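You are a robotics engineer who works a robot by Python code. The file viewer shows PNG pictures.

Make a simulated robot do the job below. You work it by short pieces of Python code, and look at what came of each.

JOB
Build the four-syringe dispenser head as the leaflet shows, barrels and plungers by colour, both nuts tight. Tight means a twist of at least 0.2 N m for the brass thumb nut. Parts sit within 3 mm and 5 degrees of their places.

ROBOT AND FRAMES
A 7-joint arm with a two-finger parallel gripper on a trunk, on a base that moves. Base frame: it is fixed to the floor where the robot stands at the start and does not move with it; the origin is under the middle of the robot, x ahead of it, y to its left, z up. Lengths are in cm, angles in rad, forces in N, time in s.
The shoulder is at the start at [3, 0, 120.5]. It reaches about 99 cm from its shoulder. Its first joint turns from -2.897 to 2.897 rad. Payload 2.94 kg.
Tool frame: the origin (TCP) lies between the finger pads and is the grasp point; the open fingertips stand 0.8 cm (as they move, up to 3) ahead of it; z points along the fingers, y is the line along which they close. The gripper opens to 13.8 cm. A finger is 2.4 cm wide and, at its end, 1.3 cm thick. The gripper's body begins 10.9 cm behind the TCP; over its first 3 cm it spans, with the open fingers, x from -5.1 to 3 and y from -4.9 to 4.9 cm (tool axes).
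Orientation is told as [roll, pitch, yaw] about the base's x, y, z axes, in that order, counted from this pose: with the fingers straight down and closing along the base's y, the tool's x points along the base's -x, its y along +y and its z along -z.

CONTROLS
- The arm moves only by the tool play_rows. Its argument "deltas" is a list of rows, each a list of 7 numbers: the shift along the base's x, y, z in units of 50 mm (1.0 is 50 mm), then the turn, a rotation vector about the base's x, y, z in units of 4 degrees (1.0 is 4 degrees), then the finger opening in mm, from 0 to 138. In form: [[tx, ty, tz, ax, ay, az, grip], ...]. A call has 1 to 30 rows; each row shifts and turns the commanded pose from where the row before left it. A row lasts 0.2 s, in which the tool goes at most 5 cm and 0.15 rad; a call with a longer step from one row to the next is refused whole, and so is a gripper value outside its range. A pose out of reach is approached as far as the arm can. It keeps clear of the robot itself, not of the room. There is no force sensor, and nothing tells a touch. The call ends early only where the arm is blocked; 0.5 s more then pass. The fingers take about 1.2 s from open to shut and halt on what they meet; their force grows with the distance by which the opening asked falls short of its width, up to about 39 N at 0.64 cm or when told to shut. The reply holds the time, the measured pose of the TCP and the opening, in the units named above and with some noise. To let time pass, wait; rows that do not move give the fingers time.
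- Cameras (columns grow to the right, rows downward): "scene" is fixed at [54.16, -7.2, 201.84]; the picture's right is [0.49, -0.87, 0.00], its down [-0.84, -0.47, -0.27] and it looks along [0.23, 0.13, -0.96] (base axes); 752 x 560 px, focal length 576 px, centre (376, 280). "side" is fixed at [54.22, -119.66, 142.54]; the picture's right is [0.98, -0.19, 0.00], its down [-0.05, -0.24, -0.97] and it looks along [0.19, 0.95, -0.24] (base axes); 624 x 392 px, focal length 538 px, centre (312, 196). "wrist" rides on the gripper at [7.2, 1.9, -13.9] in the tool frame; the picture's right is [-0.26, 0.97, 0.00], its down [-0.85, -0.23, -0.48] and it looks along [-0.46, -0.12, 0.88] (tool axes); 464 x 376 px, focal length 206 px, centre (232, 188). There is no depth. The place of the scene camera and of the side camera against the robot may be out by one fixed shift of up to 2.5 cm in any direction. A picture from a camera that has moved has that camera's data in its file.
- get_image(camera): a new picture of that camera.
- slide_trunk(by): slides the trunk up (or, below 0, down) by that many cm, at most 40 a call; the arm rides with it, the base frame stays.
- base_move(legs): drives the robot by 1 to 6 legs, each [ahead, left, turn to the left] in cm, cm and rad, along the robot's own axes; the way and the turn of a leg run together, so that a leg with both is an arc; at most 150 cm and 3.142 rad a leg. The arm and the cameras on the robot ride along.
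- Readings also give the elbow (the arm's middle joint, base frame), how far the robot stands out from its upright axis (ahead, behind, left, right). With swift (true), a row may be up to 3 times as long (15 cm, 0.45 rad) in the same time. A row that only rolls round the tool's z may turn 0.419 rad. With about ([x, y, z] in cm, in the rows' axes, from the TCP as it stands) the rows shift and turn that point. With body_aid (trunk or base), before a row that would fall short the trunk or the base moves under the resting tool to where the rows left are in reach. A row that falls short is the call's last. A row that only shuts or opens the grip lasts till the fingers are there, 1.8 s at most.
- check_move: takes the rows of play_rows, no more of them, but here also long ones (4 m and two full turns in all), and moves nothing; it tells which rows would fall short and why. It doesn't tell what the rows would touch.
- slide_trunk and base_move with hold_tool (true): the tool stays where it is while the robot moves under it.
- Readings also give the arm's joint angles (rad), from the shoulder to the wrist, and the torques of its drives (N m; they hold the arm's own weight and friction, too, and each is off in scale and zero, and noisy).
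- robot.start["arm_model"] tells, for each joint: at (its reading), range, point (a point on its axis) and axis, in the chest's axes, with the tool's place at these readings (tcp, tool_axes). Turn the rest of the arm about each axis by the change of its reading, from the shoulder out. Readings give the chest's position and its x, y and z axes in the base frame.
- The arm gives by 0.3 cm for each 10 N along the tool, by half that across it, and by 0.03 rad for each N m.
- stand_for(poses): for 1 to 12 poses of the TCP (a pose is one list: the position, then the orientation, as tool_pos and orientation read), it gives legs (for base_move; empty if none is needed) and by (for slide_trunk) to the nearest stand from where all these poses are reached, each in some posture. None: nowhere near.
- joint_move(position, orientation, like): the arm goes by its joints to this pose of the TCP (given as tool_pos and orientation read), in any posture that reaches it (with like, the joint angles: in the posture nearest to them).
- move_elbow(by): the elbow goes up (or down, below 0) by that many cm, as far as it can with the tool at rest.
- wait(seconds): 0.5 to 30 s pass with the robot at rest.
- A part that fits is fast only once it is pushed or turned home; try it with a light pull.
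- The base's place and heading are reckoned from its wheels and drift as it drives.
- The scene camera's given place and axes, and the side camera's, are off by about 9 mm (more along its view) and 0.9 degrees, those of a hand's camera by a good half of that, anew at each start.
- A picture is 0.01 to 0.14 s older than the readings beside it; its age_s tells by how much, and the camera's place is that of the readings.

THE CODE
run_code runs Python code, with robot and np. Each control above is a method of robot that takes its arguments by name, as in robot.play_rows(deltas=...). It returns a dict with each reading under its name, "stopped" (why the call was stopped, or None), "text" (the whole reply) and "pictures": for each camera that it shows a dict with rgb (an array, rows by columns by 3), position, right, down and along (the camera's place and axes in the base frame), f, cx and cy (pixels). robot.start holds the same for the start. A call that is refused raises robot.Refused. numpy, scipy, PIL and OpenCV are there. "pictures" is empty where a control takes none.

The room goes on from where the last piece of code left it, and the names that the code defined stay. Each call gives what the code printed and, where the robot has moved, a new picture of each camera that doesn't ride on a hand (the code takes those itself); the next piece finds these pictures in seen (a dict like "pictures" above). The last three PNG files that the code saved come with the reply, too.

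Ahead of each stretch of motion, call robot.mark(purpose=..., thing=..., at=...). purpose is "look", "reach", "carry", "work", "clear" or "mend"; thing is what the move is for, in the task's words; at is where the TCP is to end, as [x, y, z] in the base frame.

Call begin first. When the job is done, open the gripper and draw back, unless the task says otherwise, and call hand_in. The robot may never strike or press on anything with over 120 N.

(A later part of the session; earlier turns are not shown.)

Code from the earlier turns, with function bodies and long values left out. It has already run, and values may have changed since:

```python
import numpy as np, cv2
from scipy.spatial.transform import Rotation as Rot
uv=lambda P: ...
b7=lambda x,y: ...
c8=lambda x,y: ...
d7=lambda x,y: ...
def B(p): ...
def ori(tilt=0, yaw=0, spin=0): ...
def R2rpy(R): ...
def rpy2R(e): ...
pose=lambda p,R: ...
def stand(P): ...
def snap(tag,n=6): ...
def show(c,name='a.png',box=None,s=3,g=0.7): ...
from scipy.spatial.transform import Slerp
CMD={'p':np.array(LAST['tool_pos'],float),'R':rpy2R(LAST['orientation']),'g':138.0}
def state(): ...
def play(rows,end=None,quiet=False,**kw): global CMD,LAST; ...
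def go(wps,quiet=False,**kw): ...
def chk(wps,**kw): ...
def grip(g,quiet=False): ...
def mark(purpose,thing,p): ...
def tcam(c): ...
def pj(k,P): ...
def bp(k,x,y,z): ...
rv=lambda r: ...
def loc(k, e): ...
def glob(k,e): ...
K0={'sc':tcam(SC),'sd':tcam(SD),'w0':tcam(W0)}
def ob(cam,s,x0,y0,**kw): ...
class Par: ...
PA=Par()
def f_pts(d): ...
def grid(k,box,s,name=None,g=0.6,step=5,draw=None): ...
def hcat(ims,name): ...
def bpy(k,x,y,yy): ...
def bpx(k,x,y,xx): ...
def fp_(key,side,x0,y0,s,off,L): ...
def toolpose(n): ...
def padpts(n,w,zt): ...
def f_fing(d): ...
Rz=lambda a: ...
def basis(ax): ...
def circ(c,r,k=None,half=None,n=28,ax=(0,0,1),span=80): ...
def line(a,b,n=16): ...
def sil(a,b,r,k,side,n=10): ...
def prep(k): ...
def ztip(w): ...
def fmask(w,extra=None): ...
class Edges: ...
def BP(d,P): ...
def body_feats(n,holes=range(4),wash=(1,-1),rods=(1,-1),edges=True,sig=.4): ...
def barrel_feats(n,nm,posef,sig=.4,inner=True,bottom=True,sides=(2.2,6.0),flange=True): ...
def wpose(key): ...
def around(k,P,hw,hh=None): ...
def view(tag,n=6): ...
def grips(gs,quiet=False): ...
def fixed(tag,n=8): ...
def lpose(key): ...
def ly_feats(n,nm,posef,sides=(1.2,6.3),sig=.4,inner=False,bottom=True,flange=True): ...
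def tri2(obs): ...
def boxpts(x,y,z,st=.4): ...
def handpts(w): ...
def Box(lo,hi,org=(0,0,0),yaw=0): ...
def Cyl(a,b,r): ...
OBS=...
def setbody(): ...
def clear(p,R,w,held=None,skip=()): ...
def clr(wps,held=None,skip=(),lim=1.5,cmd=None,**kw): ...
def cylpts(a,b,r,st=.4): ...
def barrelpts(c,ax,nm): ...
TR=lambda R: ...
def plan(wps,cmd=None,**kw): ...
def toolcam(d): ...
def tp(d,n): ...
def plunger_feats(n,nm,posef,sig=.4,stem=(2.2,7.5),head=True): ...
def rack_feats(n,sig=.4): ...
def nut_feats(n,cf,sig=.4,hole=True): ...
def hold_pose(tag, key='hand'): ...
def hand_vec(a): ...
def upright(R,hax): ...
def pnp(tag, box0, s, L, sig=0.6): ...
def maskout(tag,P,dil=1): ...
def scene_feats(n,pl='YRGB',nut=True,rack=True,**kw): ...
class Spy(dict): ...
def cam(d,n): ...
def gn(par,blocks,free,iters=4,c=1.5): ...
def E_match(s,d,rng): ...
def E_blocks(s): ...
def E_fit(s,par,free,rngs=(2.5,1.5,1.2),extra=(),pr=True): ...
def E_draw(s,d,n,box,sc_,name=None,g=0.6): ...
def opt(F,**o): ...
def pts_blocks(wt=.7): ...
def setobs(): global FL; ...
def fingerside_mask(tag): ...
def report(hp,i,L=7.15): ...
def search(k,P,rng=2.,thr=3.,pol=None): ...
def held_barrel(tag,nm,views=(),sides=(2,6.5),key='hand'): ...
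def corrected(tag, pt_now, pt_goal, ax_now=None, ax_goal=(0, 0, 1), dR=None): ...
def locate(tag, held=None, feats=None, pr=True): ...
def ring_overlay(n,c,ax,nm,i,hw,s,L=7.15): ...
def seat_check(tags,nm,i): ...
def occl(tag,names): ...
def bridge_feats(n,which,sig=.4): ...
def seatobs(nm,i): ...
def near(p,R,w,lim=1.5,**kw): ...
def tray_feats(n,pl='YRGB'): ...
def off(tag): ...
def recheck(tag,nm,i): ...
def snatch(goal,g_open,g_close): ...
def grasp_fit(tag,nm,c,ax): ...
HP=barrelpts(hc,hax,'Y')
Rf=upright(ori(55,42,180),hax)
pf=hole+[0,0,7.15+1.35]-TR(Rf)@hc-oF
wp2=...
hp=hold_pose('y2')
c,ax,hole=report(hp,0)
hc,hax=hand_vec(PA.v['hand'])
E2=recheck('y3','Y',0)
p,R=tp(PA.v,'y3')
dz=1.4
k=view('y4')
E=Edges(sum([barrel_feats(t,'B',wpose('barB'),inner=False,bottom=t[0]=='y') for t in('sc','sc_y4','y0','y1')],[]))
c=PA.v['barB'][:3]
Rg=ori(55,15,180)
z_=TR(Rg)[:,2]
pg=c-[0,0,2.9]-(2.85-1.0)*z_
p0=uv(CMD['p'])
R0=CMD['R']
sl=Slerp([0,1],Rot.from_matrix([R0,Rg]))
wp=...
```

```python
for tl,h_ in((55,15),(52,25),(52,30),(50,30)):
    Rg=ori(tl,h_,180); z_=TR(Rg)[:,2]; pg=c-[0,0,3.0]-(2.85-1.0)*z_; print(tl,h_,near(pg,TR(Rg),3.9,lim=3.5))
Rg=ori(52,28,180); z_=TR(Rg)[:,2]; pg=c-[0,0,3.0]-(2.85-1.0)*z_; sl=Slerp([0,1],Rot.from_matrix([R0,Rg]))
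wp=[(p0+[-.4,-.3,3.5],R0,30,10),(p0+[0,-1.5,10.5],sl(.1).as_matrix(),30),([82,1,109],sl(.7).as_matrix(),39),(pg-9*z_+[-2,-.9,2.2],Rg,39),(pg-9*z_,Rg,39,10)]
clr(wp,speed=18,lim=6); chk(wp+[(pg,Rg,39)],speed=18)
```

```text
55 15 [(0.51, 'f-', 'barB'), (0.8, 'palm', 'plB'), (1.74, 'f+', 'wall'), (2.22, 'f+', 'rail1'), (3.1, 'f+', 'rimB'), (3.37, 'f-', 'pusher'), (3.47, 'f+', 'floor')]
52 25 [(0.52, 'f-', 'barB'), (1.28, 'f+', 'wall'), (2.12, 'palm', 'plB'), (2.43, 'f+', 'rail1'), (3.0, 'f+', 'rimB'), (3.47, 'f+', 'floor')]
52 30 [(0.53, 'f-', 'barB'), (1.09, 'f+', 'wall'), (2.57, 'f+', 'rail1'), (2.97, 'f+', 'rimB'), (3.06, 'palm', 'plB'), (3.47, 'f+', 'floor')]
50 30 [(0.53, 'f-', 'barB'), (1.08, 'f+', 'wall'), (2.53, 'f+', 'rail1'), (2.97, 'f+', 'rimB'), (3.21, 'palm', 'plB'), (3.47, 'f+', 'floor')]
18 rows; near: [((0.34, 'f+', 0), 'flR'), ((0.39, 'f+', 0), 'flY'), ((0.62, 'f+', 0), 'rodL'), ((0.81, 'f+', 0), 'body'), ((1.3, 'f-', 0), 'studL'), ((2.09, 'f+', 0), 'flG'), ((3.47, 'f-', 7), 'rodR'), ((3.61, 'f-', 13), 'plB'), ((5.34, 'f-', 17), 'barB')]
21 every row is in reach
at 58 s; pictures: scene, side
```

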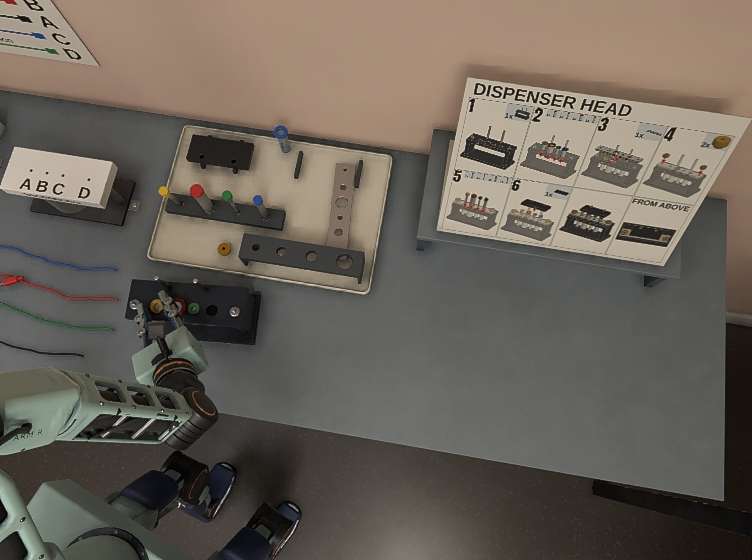

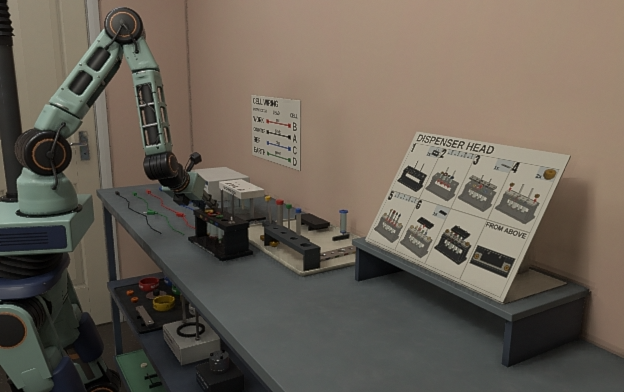

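```python
ky=cam(PA.v,'y1'); print('wall',bp(ky,110,60+452/5,88.55),bp(ky,110+1300/5,60+370/5,88.55))
Rg=ori(52,24,180); z_=TR(Rg)[:,2]; pg=c-[0,0,3.0]-(2.85-1.0)*z_; sl=Slerp([0,1],Rot.from_matrix([R0,Rg]))
wp=[(p0+[-.4,-.3,3.5],R0,30,10),(p0+[0,-1.5,10.5],sl(.1).as_matrix(),30),([82,1,109],sl(.7).as_matrix(),39),(pg-9*z_+[-2,-.9,2.2],Rg,39),(pg-9*z_,Rg,39,10)]
mark('reach','blue barrel',pg)
go(wp,speed=18)
k=view('b0')
F=tray_feats('b0','RGB')+barrel_feats('b0','B',wpose('barB'),inner=False)
E=locate('b0',feats=F); E.draw(PA.v,'b0',(0,60,400,300),4,'a.png'); o_=off('b0'); print(o_)
PA.add('tmp',PA.v['barB'],[.2,.2,.02,.003,.003]); E2=Edges(barrel_feats('b0','B',wpose('tmp'),inner=False)); E2.fit(PA,['tmp']); print(PA.v['barB'])
```

```text
wall [109.032  17.206  88.55 ] [109.048 -19.27   88.55 ]
t 62.5 tcp [ 97.037  -0.68  100.35 ] cmd [ 97.109  -0.74  100.625] rot err deg [0.019 0.044 0.07 ] grip 3.85 stopped None
  q [-0.328, 1.031, -0.559, 1.381, 1.805, 0.892, 1.187] tau [-0.15, -23.2, -3.04, -7.39, 1.09, 0.4, -0.2] chest [14.05, 17.94, 120.49] elbow [ 54.561   8.756 136.29 ]
b0 tcp(cam) [ 97.034  -0.692 100.567] minus cmd [-0.075  0.048 -0.059] rot [-0.049  0.097  0.056]
edges 167 median |r|/sig 0.35
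   e_b0 [ 0.01  -0.17   0.117  0.001  0.001 -0.   ] +- [0.031 0.029 0.023 0.001 0.001 0.001]
[-0.085 -0.11   0.056]
edges 67 median |r|/sig 0.3
   tmp [104.916   2.74   96.95   -0.003  -0.002] +- [0.018 0.014 0.019 0.003 0.003]
[104.92    2.737  96.946  -0.002  -0.003]
at 62 s; pictures: scene, side, a.png
```

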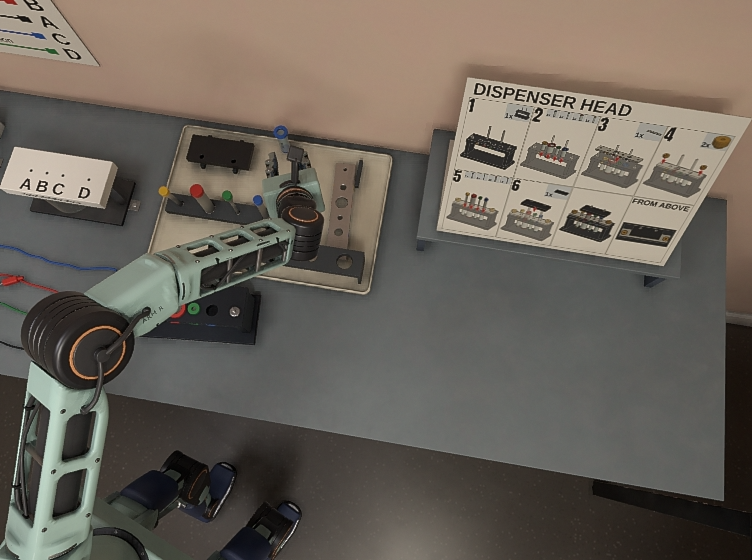

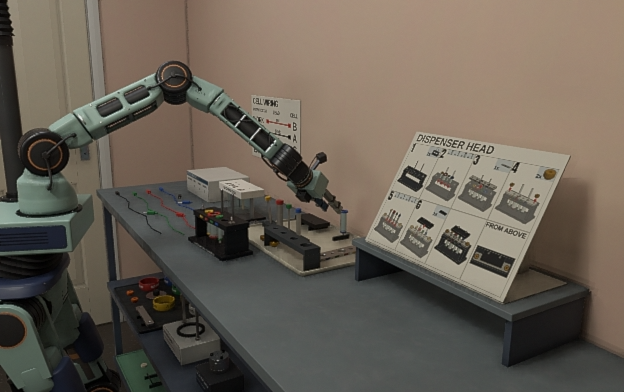

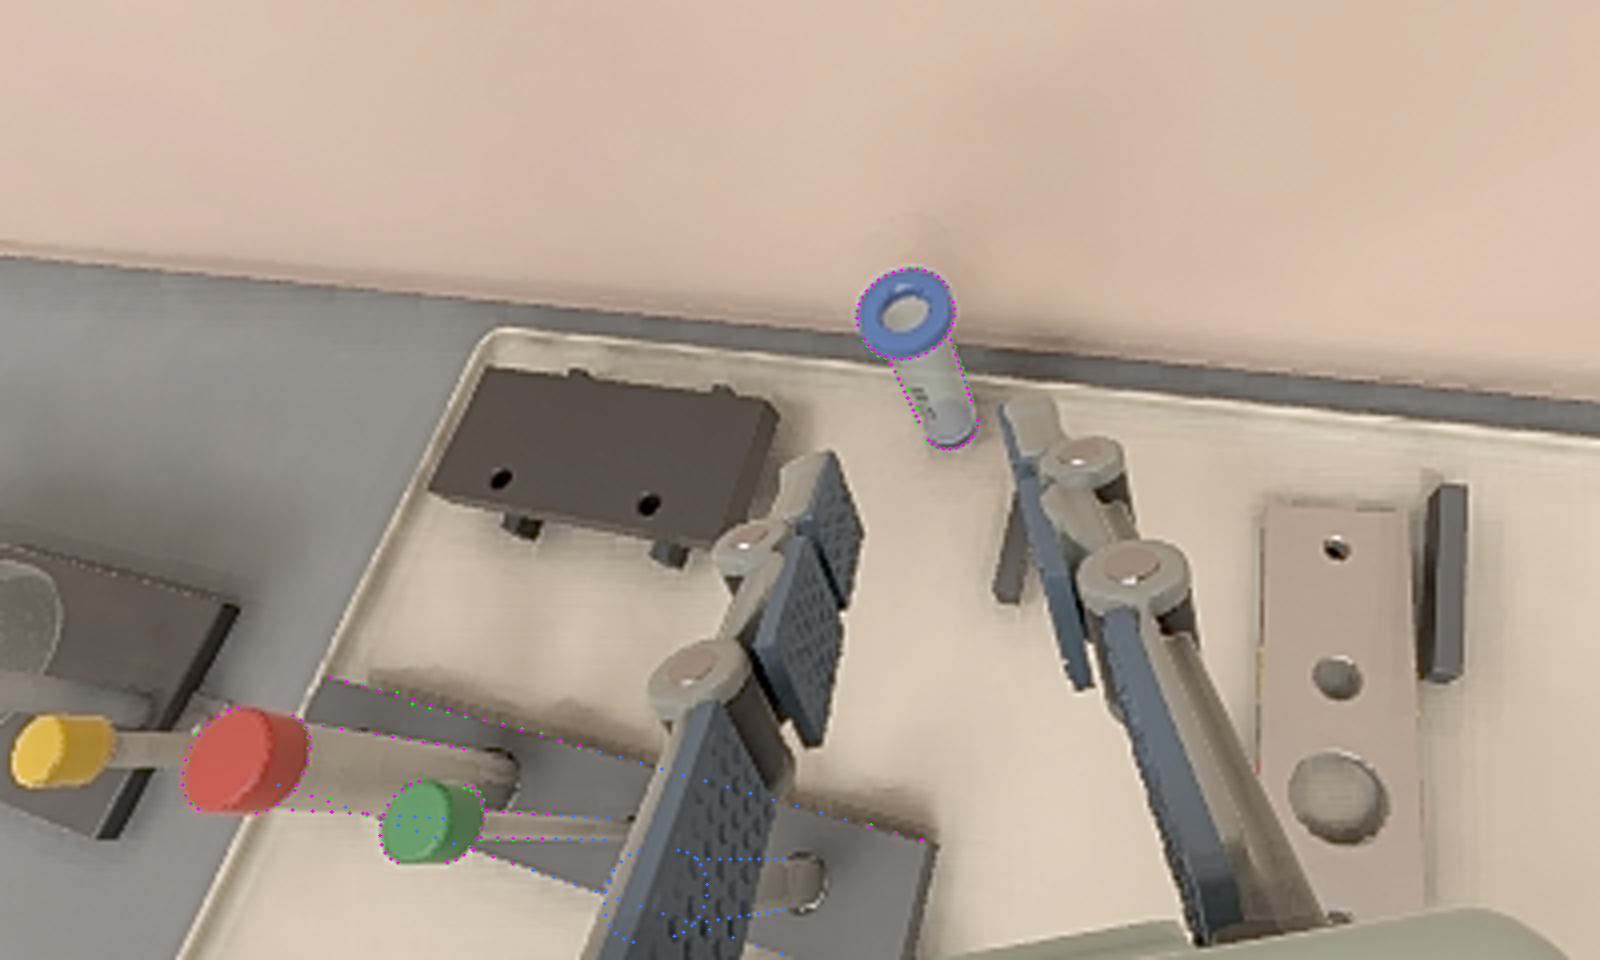

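```python
snatch(pg-np.array([-.1,-.17,.12]),39,15)
k=view('b1')
E=locate('b1',feats=tray_feats('b1','RGB'))
PA.v['dimB']=np.array([1.414,.72,1.01]); E2=grasp_fit('b1','B',PA.v['barB'][:3],np.array([0,0,1.])); hcat([E2.draw(PA.v,'b1',(195,135,275,225),9),grid(k,(0,0,464,376),2)],'a.png')
print(hold_pose('b1')(PA.v))
OBS.pop('barB'); hc,hax=hand_vec(PA.v['hand']); hole=BP(PA.v,[0,PA.v['hy'][3],0])
for h_ in(30,35,40,45,50):
    Rf=upright(ori(52,h_,180),hax); p=hole+[0,0,5.1]-TR(Rf)@hc; print(h_,near(p,TR(Rf),2.05),near(p,TR(Rf),3.5))
```

```text
t 64.3 tcp [103.528   2.065  94.66 ] cmd [103.688   2.314  94.965] rot err deg [ 0.103 -0.232 -0.319] grip 1.99 stopped None
  q [-0.312, 1.253, -0.504, 1.052, 1.791, 0.784, 1.33] tau [0.38, -25.5, -3.05, -7.91, 0.98, 0.36, -0.19] chest [14.06, 17.94, 120.49] elbow [ 57.181   8.089 128.82 ]
b1 tcp(cam) [103.52    2.192  94.98 ] minus cmd [-0.169 -0.122  0.015] rot [ 0.078 -0.056 -0.159]
edges 31 median |r|/sig 0.27
   e_b1 [ 0.05  -0.118 -0.047 -0.001 -0.    -0.   ] +- [0.049 0.065 0.079 0.002 0.002 0.001]
expected [ 2.513 -0.079 -0.053] 52.082425208073644
edges 50 median |r|/sig 0.42
   hand [ 2.579 -0.02   0.038  0.887  0.   ] +- [0.021 0.011 0.052 0.006 0.004]
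(array([105.047,   2.729,  96.942]), array([-0.02 , -0.009,  1.   ]))
30 [(0.41, 'f-', 'body'), (0.47, 'f-', 'flG'), (0.62, 'f+', 'studR')] [(0.23, 'f+', 'studR'), (0.27, 'f-', 'flG'), (0.36, 'f-', 'body')]
35 [(0.31, 'f+', 'studR'), (0.41, 'f-', 'body'), (0.6, 'f-', 'flG')] [(0.06, 'f+', 'studR'), (0.36, 'f-', 'body'), (0.46, 'f-', 'flG')]
40 [(0.09, 'f+', 'studR'), (0.41, 'f-', 'body'), (0.75, 'f-', 'flG')] [(0.04, 'f+', 'studR'), (0.36, 'f-', 'body'), (0.64, 'f-', 'flG')]
45 [(0.09, 'f+', 'studR'), (0.41, 'f-', 'body'), (0.9, 'f-', 'flG')] [(0.04, 'f+', 'studR'), (0.36, 'f-', 'body'), (0.81, 'f-', 'flG')]
50 [(0.22, 'f+', 'studR'), (0.41, 'f-', 'body'), (1.05, 'f-', 'flG')] [(0.23, 'f+', 'studR'), (0.36, 'f-', 'body'), (0.96, 'f-', 'flG')]
at 64 s; pictures: scene, side, a.png
```

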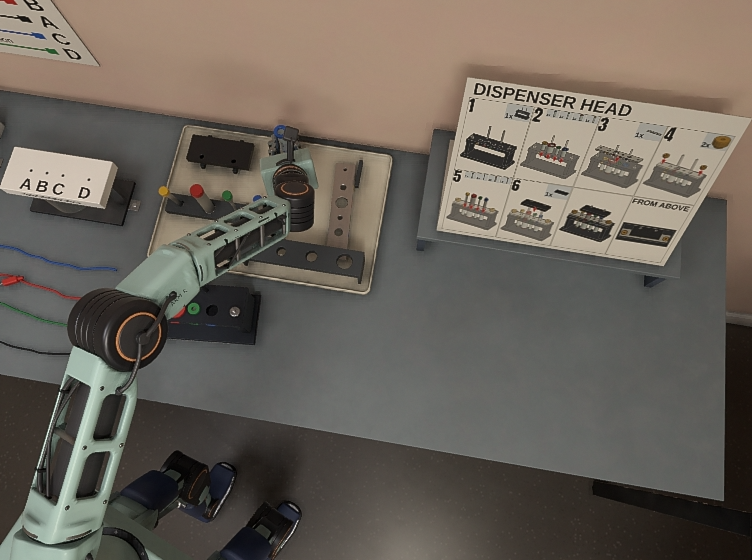

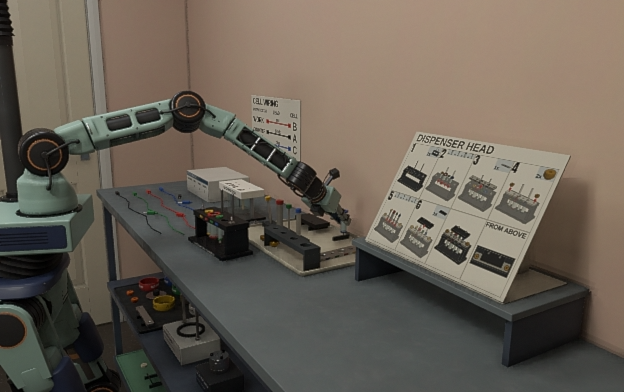

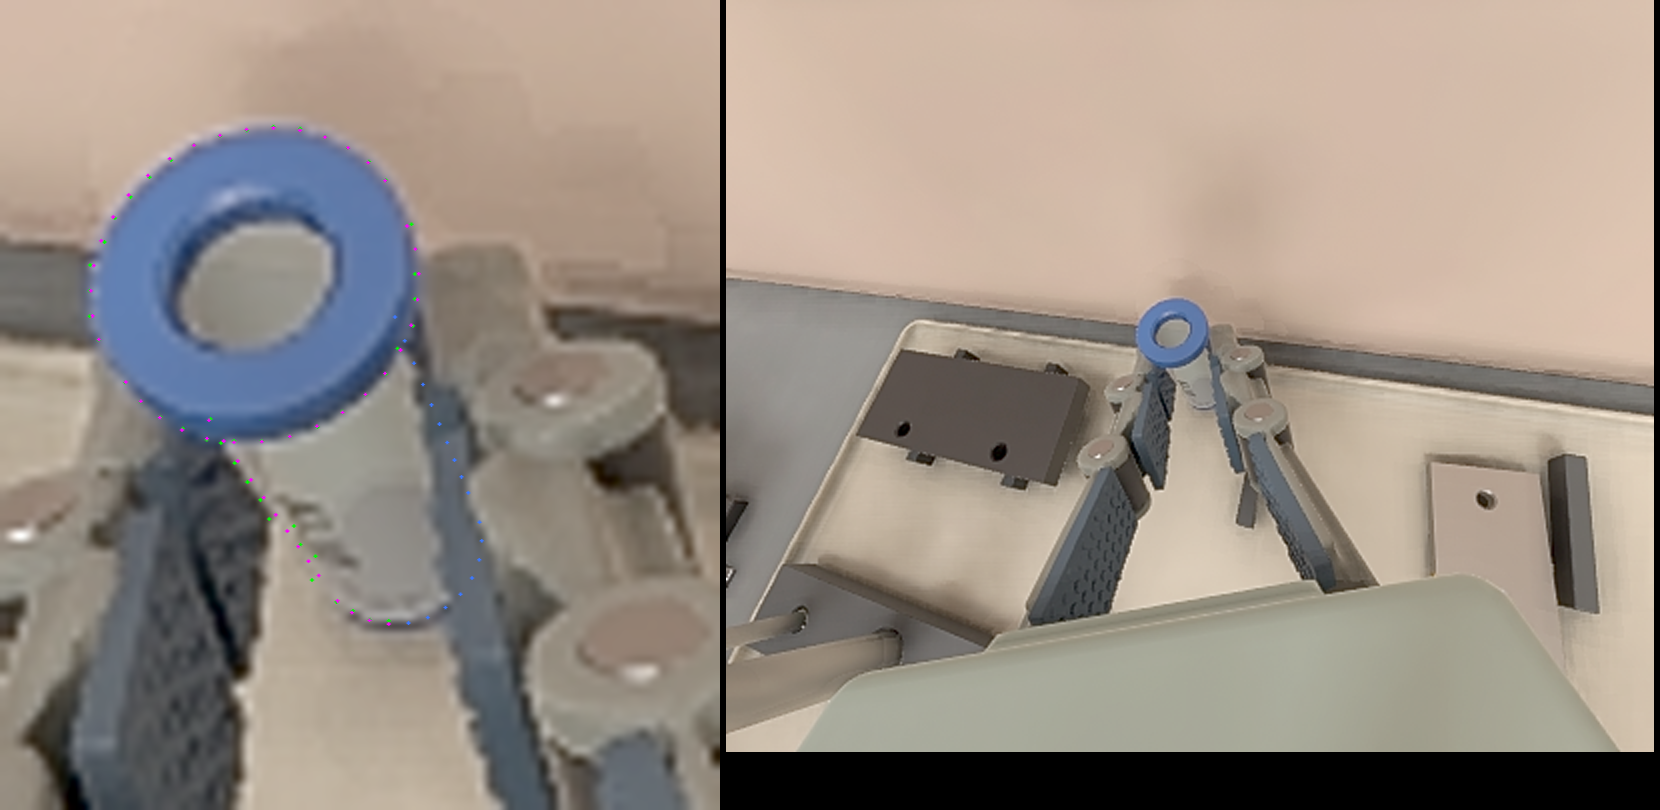

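```python
for h_ in(15,20,25,58,62,66,70):
    Rf=upright(ori(52,h_,180),hax); p=hole+[0,0,5.1]-TR(Rf)@hc; print(h_,near(p,TR(Rf),2.05),near(p,TR(Rf),3.4))
```

```text
15 [(0.08, 'f-', 'flG'), (0.41, 'f-', 'body'), (1.31, 'f+', 'studR')] [(-0.12, 'f-', 'flG'), (0.36, 'f-', 'body'), (0.61, 'f+', 'studR')]
20 [(0.19, 'f-', 'flG'), (0.41, 'f-', 'body'), (1.21, 'f+', 'studR')] [(-0.09, 'f-', 'flG'), (0.36, 'f-', 'body'), (0.53, 'f+', 'studR')]
25 [(0.31, 'f-', 'flG'), (0.41, 'f-', 'body'), (0.91, 'f+', 'studR')] [(0.12, 'f-', 'flG'), (0.36, 'f-', 'body'), (0.42, 'f+', 'studR')]
58 [(0.41, 'f-', 'body'), (0.45, 'f+', 'studR'), (1.27, 'f-', 'flG')] [(0.36, 'f-', 'body'), (0.42, 'f+', 'studR'), (1.19, 'f-', 'flG')]
62 [(0.41, 'f-', 'body'), (0.54, 'f+', 'studR'), (1.37, 'f-', 'flG')] [(0.36, 'f-', 'body'), (0.58, 'f+', 'studR'), (1.29, 'f-', 'flG'), (1.49, 'f+', 'rodR')]
66 [(0.41, 'f-', 'body'), (0.68, 'f+', 'studR'), (1.39, 'f+', 'rodR'), (1.46, 'f-', 'flG')] [(0.36, 'f-', 'body'), (0.64, 'f+', 'studR'), (1.32, 'f+', 'rodR'), (1.38, 'f-', 'flG')]
70 [(0.41, 'f-', 'body'), (0.72, 'f+', 'studR'), (1.24, 'f+', 'rodR')] [(0.36, 'f-', 'body'), (0.75, 'f+', 'studR'), (1.15, 'f+', 'rodR'), (1.48, 'f-', 'flG')]
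at 64 s; pictures: none, as the robot has not moved
```

```python
PA.v['hand'][3]=np.radians(51.4); hc,hax=hand_vec(PA.v['hand'])
HP=barrelpts(hc,hax,'B'); Rg=CMD['R']
Rf=upright(ori(52,62,180),hax); oF=np.array([-.05,-.08,.2]); pf=hole+[0,0,7.15+1.35]-TR(Rf)@hc-oF
sl=Slerp([0,1],Rot.from_matrix([Rg,Rf])); p0=uv(CMD['p'])
wp2=[(p0+[-1,-.6,4.5],Rg,None,10),([94,-2,108.5],sl(.15).as_matrix(),None),([76,-1,111],sl(.6).as_matrix(),None),(pf+[.3,-1.5,5],Rf,None),(pf,Rf,None,9)]
e=clr(wp2,held=HP,lim=4,speed=18); chk(wp2,speed=18)
```

```text
20 rows; near: [((0.15, 'held', 19), 'body'), ((0.23, 'held', 0), 'floor'), ((0.98, 'held', 0), 'rimB'), ((1.27, 'held', 19), 'flG'), ((1.47, 'f+', 19), 'rodR'), ((1.82, 'f+', 0), 'wall'), ((2.03, 'palm', 0), 'plB'), ((2.23, 'held', 0), 'rail1'), ((3.03, 'held', 18), 'studR'), ((3.74, 'held', 19), 'flR')]
20 every row is in reach
at 64 s; pictures: scene, side
```

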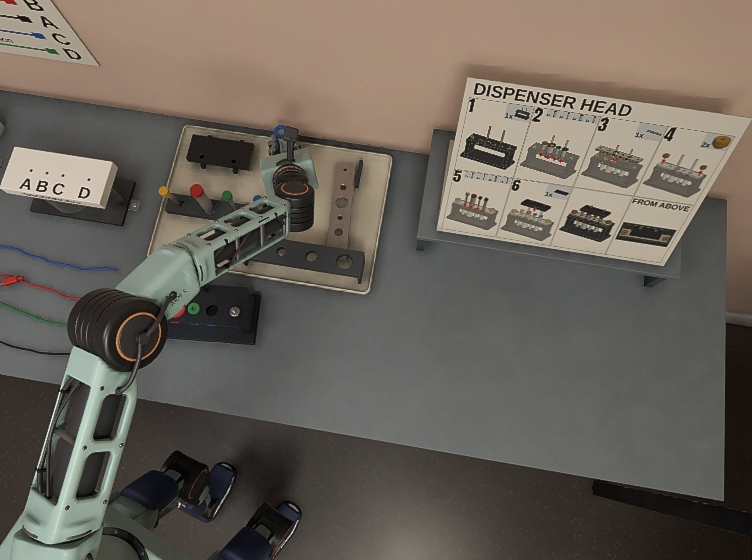

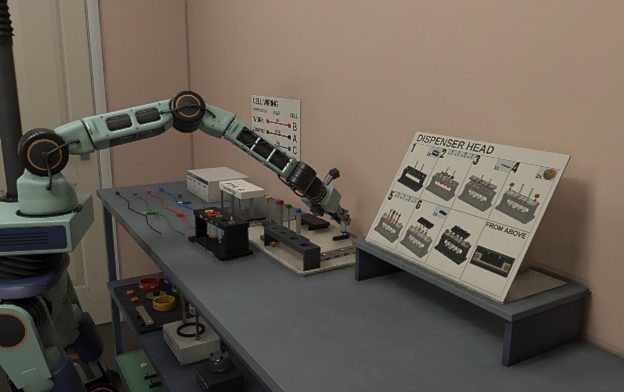

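```python
mark('carry','blue barrel',pf-[0,0,3.3])
go(wp2,speed=18)
k=view('b2'); fixed('b2'); E=locate('b2',HP,feats=scene_feats('b2',holes=(),pl='RGB'))
hp=hold_pose('b2'); PA.prior['hand']=(PA.v['hand'].copy(),np.array([.04,.02,.06,.008,.004]))
E2=Edges(opt(barrel_feats('b2','B',hp,sides=None,bottom=False,inner=False),mask=None)+opt(barrel_feats('b2','B',hp,flange=False,inner=False,bottom=False,sides=(1.5,6.5)),mask=fingerside_mask('b2'))+barrel_feats('sc_b2','B',hp,sides=None,bottom=False,inner=False))
print(PA.v['hand']);E2.fit(PA,['hand'],rngs=(1.5,1.1)); c,ax,hole=report(hp,3)
E.f+=E2.f;E.m+=E2.m; E.draw(PA.v,'b2',(130,50,410,310),5,'a.png')
hcat([ring_overlay('b2',c,ax,'B',3,22,14),ring_overlay('sc_b2',c,ax,'B',3,14,16),ring_overlay('sd_b2',c,ax,'B',3,12,18)],'b.png')
```

```text
t 68.8 tcp [ 65.805   5.672 104.19 ] cmd [ 65.919   5.906 104.42 ] rot err deg [-0.002 -0.114 -0.237] grip 1.99 stopped None
  q [-0.265, 0.628, -0.644, 2.096, 1.316, 1.351, 0.476] tau [-0.2, -15.19, -2.3, -4.77, 0.72, 1.19, -0.18] chest [14.06, 17.94, 120.49] elbow [ 45.069   7.18  147.98 ]
b2 tcp(cam) [ 65.869   5.807 104.503] minus cmd [-0.05  -0.099  0.083] rot [ 0.029  0.097 -0.125]
edges 298 median |r|/sig 0.25
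   e_b2 [ 0.021 -0.073 -0.021 -0.003 -0.002  0.001] +- [0.02  0.033 0.024 0.001 0.001 0.001]
[ 2.579 -0.02   0.038  0.897  0.   ]
edges 80 median |r|/sig 0.46
   hand [ 2.595 -0.015  0.008  0.896  0.002] +- [0.016 0.008 0.035 0.007 0.003]
bottom - hole [ 0.038 -0.143  1.225] axis [0.001 0.    1.   ]
at 69 s; pictures: scene, side, a.png, b.png
```

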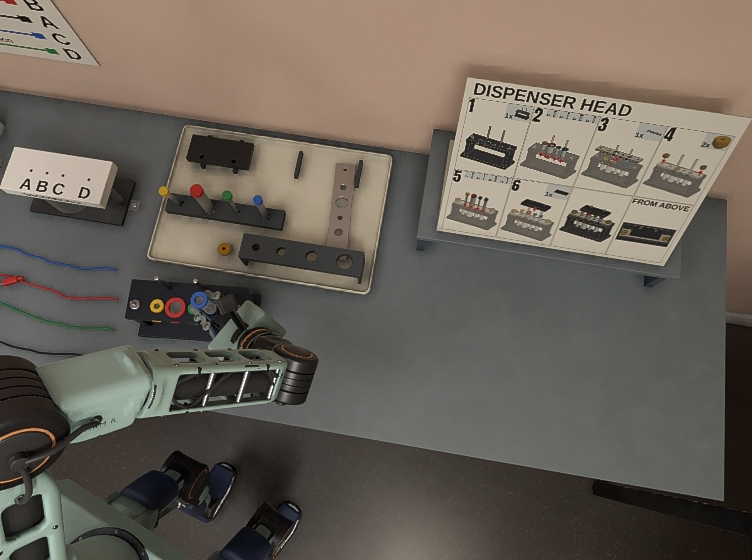

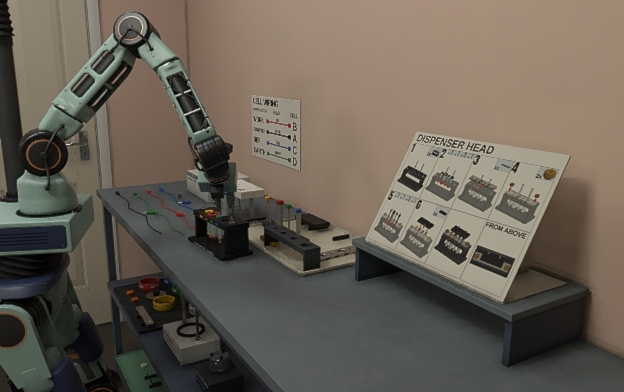

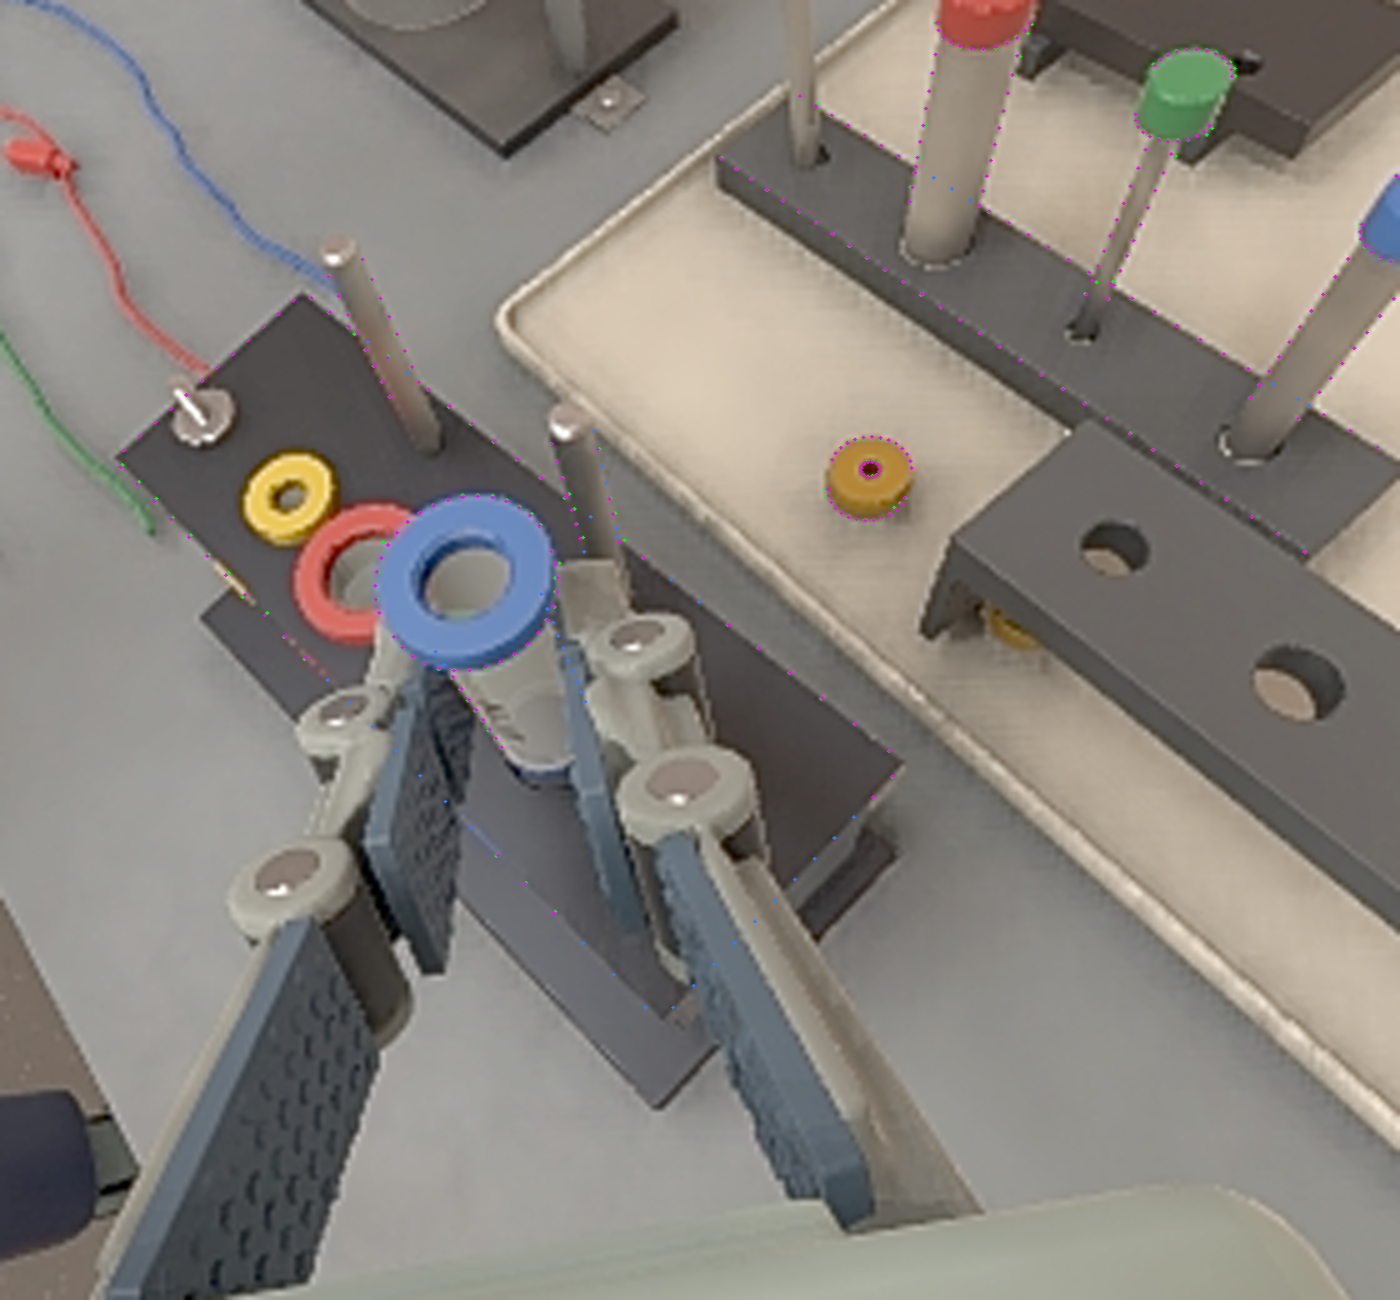

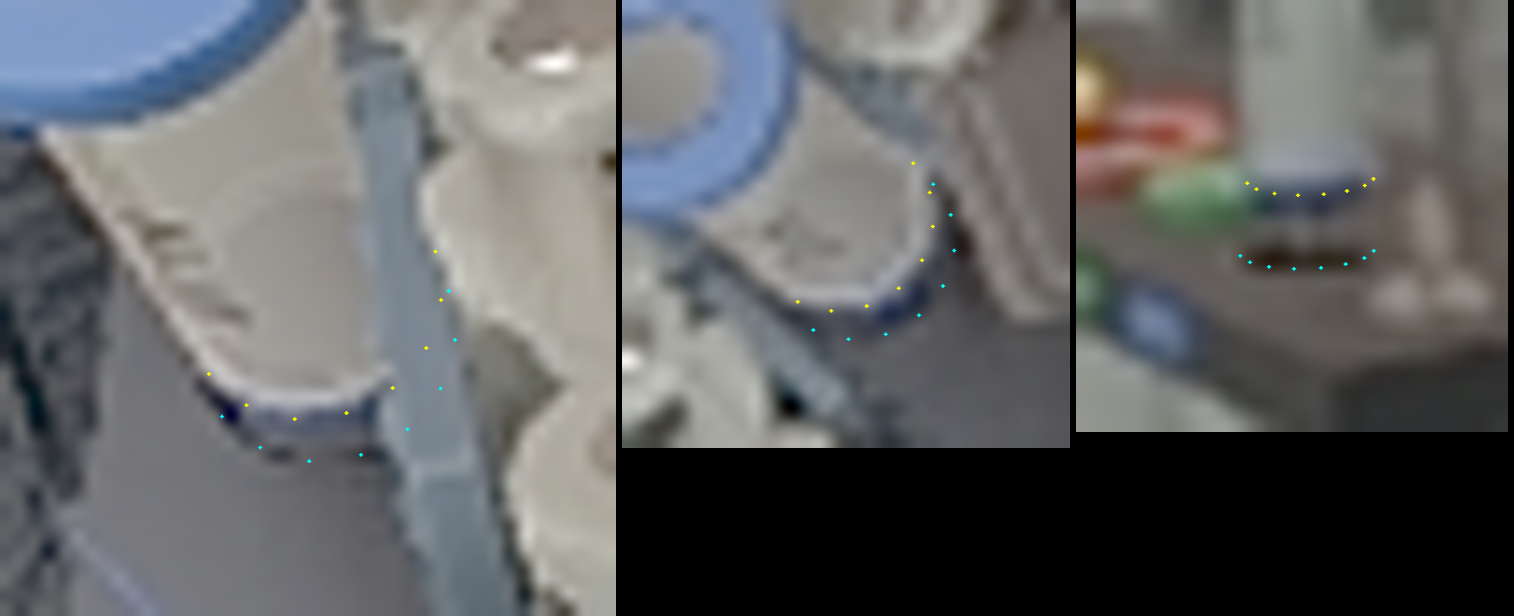

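```python
p0=uv(CMD['p']); go([(p0+[-.035,.13,-.6],None,None,2),(p0+[-.035,.13,-1.75],None,None,2)],speed=3)
k=view('b3'); hc,hax=hand_vec(PA.v['hand']); E=locate('b3',barrelpts(hc,hax,'B'),feats=scene_feats('b3',holes=(),pl='RGB'))
E2=recheck('b3','B',3)
hcat([grid(K0['b2'],(190,130,280,230),8),grid(K0['b3'],(190,130,280,230),8)],'a.png')
p,R=tp(PA.v,'b3'); dz=1.45; print(near(p-[0,0,dz],R,2.0),near(p-[0,0,dz],R,3.4))
```

```text
t 70.5 tcp [ 65.721   5.852 102.36 ] cmd [ 65.884   6.036 102.67 ] rot err deg [-0.002 -0.114 -0.123] grip 1.99 stopped None
  q [-0.251, 0.668, -0.621, 2.101, 1.347, 1.34, 0.435] tau [-0.18, -15.71, -2.11, -4.75, 0.58, 1.22, -0.16] chest [14.06, 17.94, 120.49] elbow [ 46.466   6.692 147.01 ]
b3 tcp(cam) [ 65.825   5.861 102.762] minus cmd [-0.059 -0.175  0.093] rot [-0.097 -0.077 -0.111]
edges 309 median |r|/sig 0.26
   e_b3 [ 0.036  0.048 -0.059 -0.001 -0.001  0.001] +- [0.016 0.028 0.022 0.001 0.001 0.001]
in hand now [ 2.627  0.01  -0.075  0.895  0.002] before [ 2.595 -0.015  0.008  0.896  0.002]
bottom - hole [-0.004  0.063 -0.54 ] axis [-0.001  0.     1.   ]
[(0.43, 'f-', 'body'), (0.61, 'f+', 'studR'), (1.31, 'f-', 'flG'), (1.46, 'f+', 'rodR')] [(0.38, 'f-', 'body'), (0.64, 'f+', 'studR'), (1.23, 'f-', 'flG'), (1.4, 'f+', 'rodR')]
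at 71 s; pictures: scene, side, a.png
```

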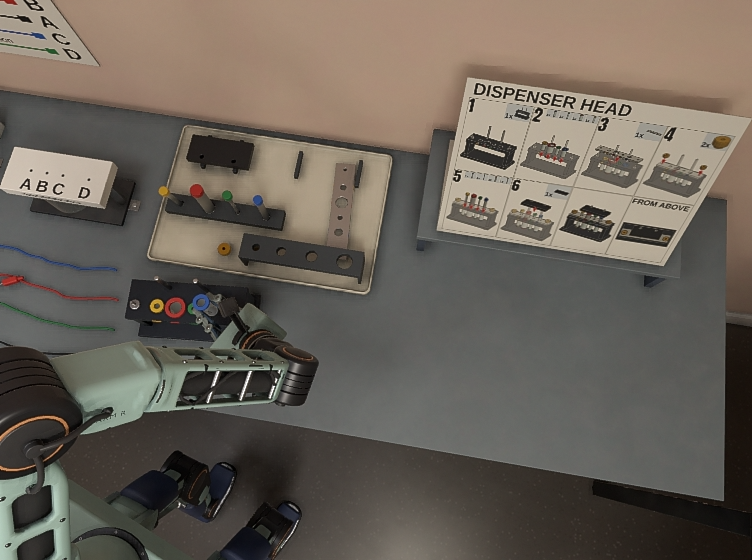

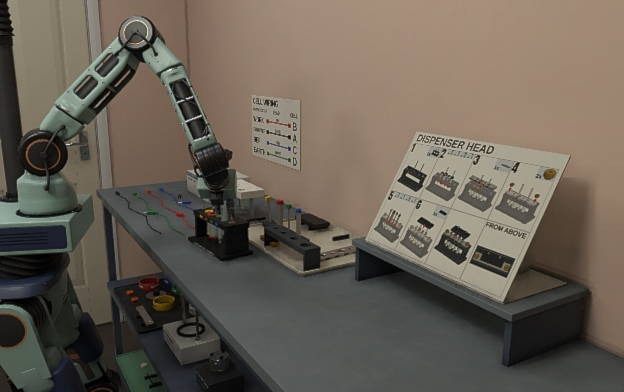

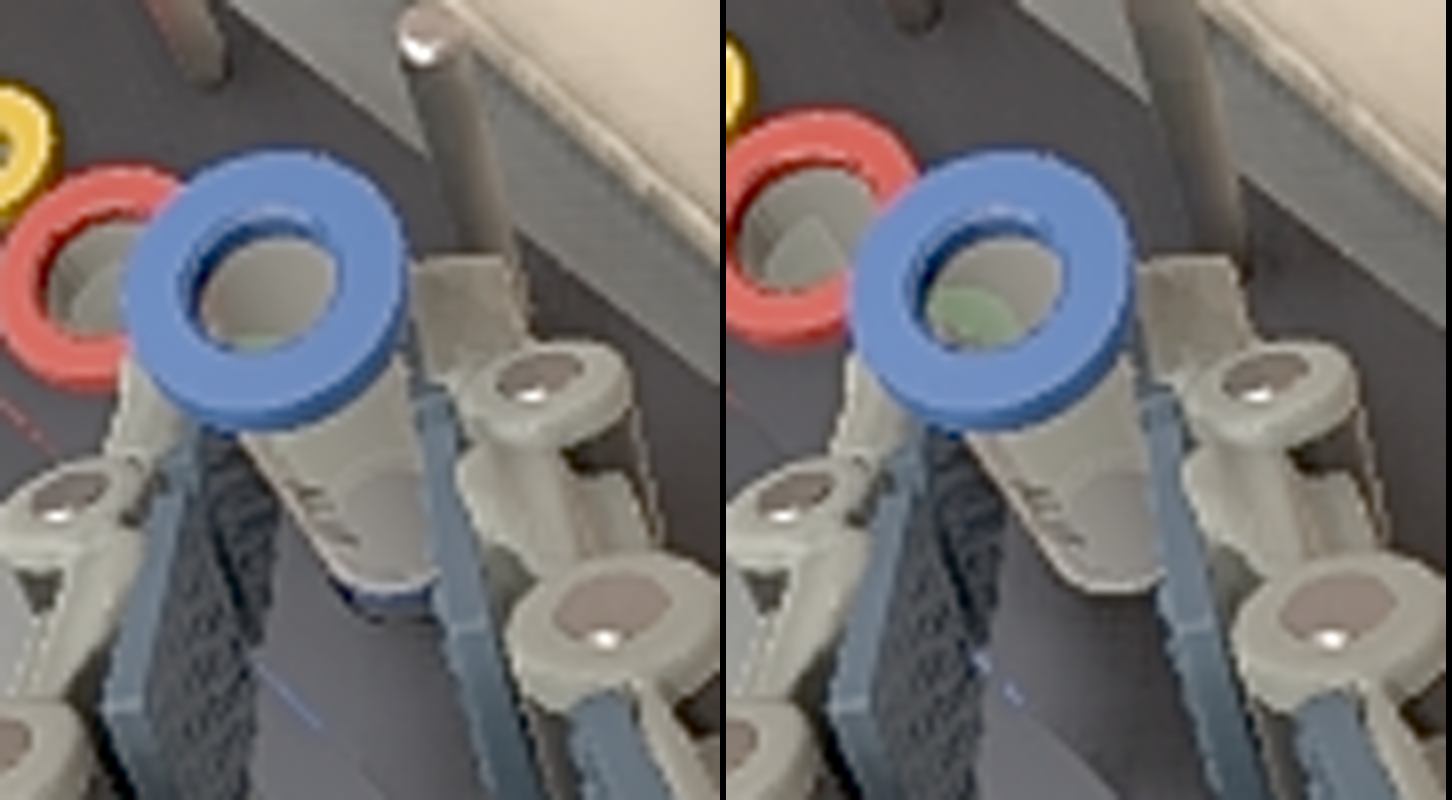

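```python
go([(uv(CMD['p'])+[0,-.03,-1.5],None,None)],speed=3,quiet=True)
mark('clear','blue barrel',p-5*R[:,2])
grips([24,24,24,34,34,34])
k=view('b4'); fixed('b4'); locate('b4',pr=False,feats=scene_feats('b4',holes=(),pl='RGB')); seat_check(['b4','sc_b4'],'B',3); grid(k,(130,90,330,260),7,'a.png')
seatobs('B',3)
# plate model: centre of top face, heading of the yellow end; holes along its axis
PA.add('plate',[93.1,-11.3,89.42,0.085],[1,1,.3,.05]); PA.add('pdim',[10.5,1.95,.5],[1,.3,.15]); PA.add('ph',[9.19,5.09,1.69,-1.70,-4.89],.05); PA.add('phr',[.42,.72,1.33,.57,.92],.2)
def PP(d,P,key='plate'):
    b=d[key]; return np.asarray(P,float)@Rz(b[3]).T+b[:3]
def plate_feats(n,T=PP,holes=range(5),sig=.4,ends=(1,),rear=False):
    F=[]
    for i in holes: F.append((n,lambda d,k,i=i:circ(T(d,[d['ph'][i],0,0]),d['phr'][i],n=20,ax=T(d,[0,0,1])-T(d,[0,0,0])),sig))
    if rear: F.append((n,lambda d,k:circ(T(d,[-d['ph'][0],0,0]),d['phr'][0],n=20,ax=T(d,[0,0,1])-T(d,[0,0,0])),sig))
    def low(d,k,P,nrm):
        return -d['pdim'][2] if (k['p']-T(d,P))@(T(d,nrm)-T(d,[0,0,0]))>0 else 0
    for sy in(1,-1):
        F.append((n,lambda d,k,sy=sy:line(*T(d,[[x,sy*d['pdim'][1],low(d,k,[0,sy*2,0],[0,sy,0])] for x in(-10 if rear else -6.5,10)]),24),sig*1.3))
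    for sx in ends:
        F.append((n,lambda d,k,sx=sx:line(*T(d,[[sx*d['pdim'][0],y,low(d,k,[sx*10.5,0,0],[sx,0,0])] for y in(-1.7,1.7)]),8),sig))
    return F
F=sum([plate_feats(t) for t in('sc','v0','v2','y0','y1','b0','b1','v1')],[])
E=Edges(F);E.fit(PA,['plate','pdim','phr'],rngs=(4,2.5,1.5,1.2))
hcat([E.draw(PA.v,'sc',(320,155,365,270),7),E.draw(PA.v,'y1',(255,160,340,300),6),E.draw(PA.v,'b0',(300,175,375,300),6)],'b.png')
```

```text
t 73.5 tcp [ 65.778   5.863 100.99 ] cmd [ 65.884   6.006 101.17 ] rot err deg [-0.154 -0.034  0.049] grip 3.38 stopped None
  q [-0.253, 0.712, -0.623, 2.1, 1.377, 1.346, 0.398] tau [0.1, -15.66, -2.27, -4.69, 0.51, 1.25, -0.16] chest [14.06, 17.94, 120.54] elbow [ 47.215   6.792 146.07 ]
b4 tcp(cam) [ 65.847   6.085 101.282] minus cmd [-0.037  0.079  0.112] rot [-0.194 -0.102 -0.024]
B flange top rel. hole [0.05  0.133 0.335]
edges 716 median |r|/sig 0.49
   plate [ 93.144 -11.282  89.493   0.079] +- [0.007 0.008 0.01  0.001]
   pdim [10.645  2.123  0.658] +- [0.011 0.007 0.025]
   phr [0.339 0.623 1.271 0.411 0.837] +- [0.005 0.009 0.01  0.013 0.013]
at 74 s; pictures: scene, side, a.png, b.png
```

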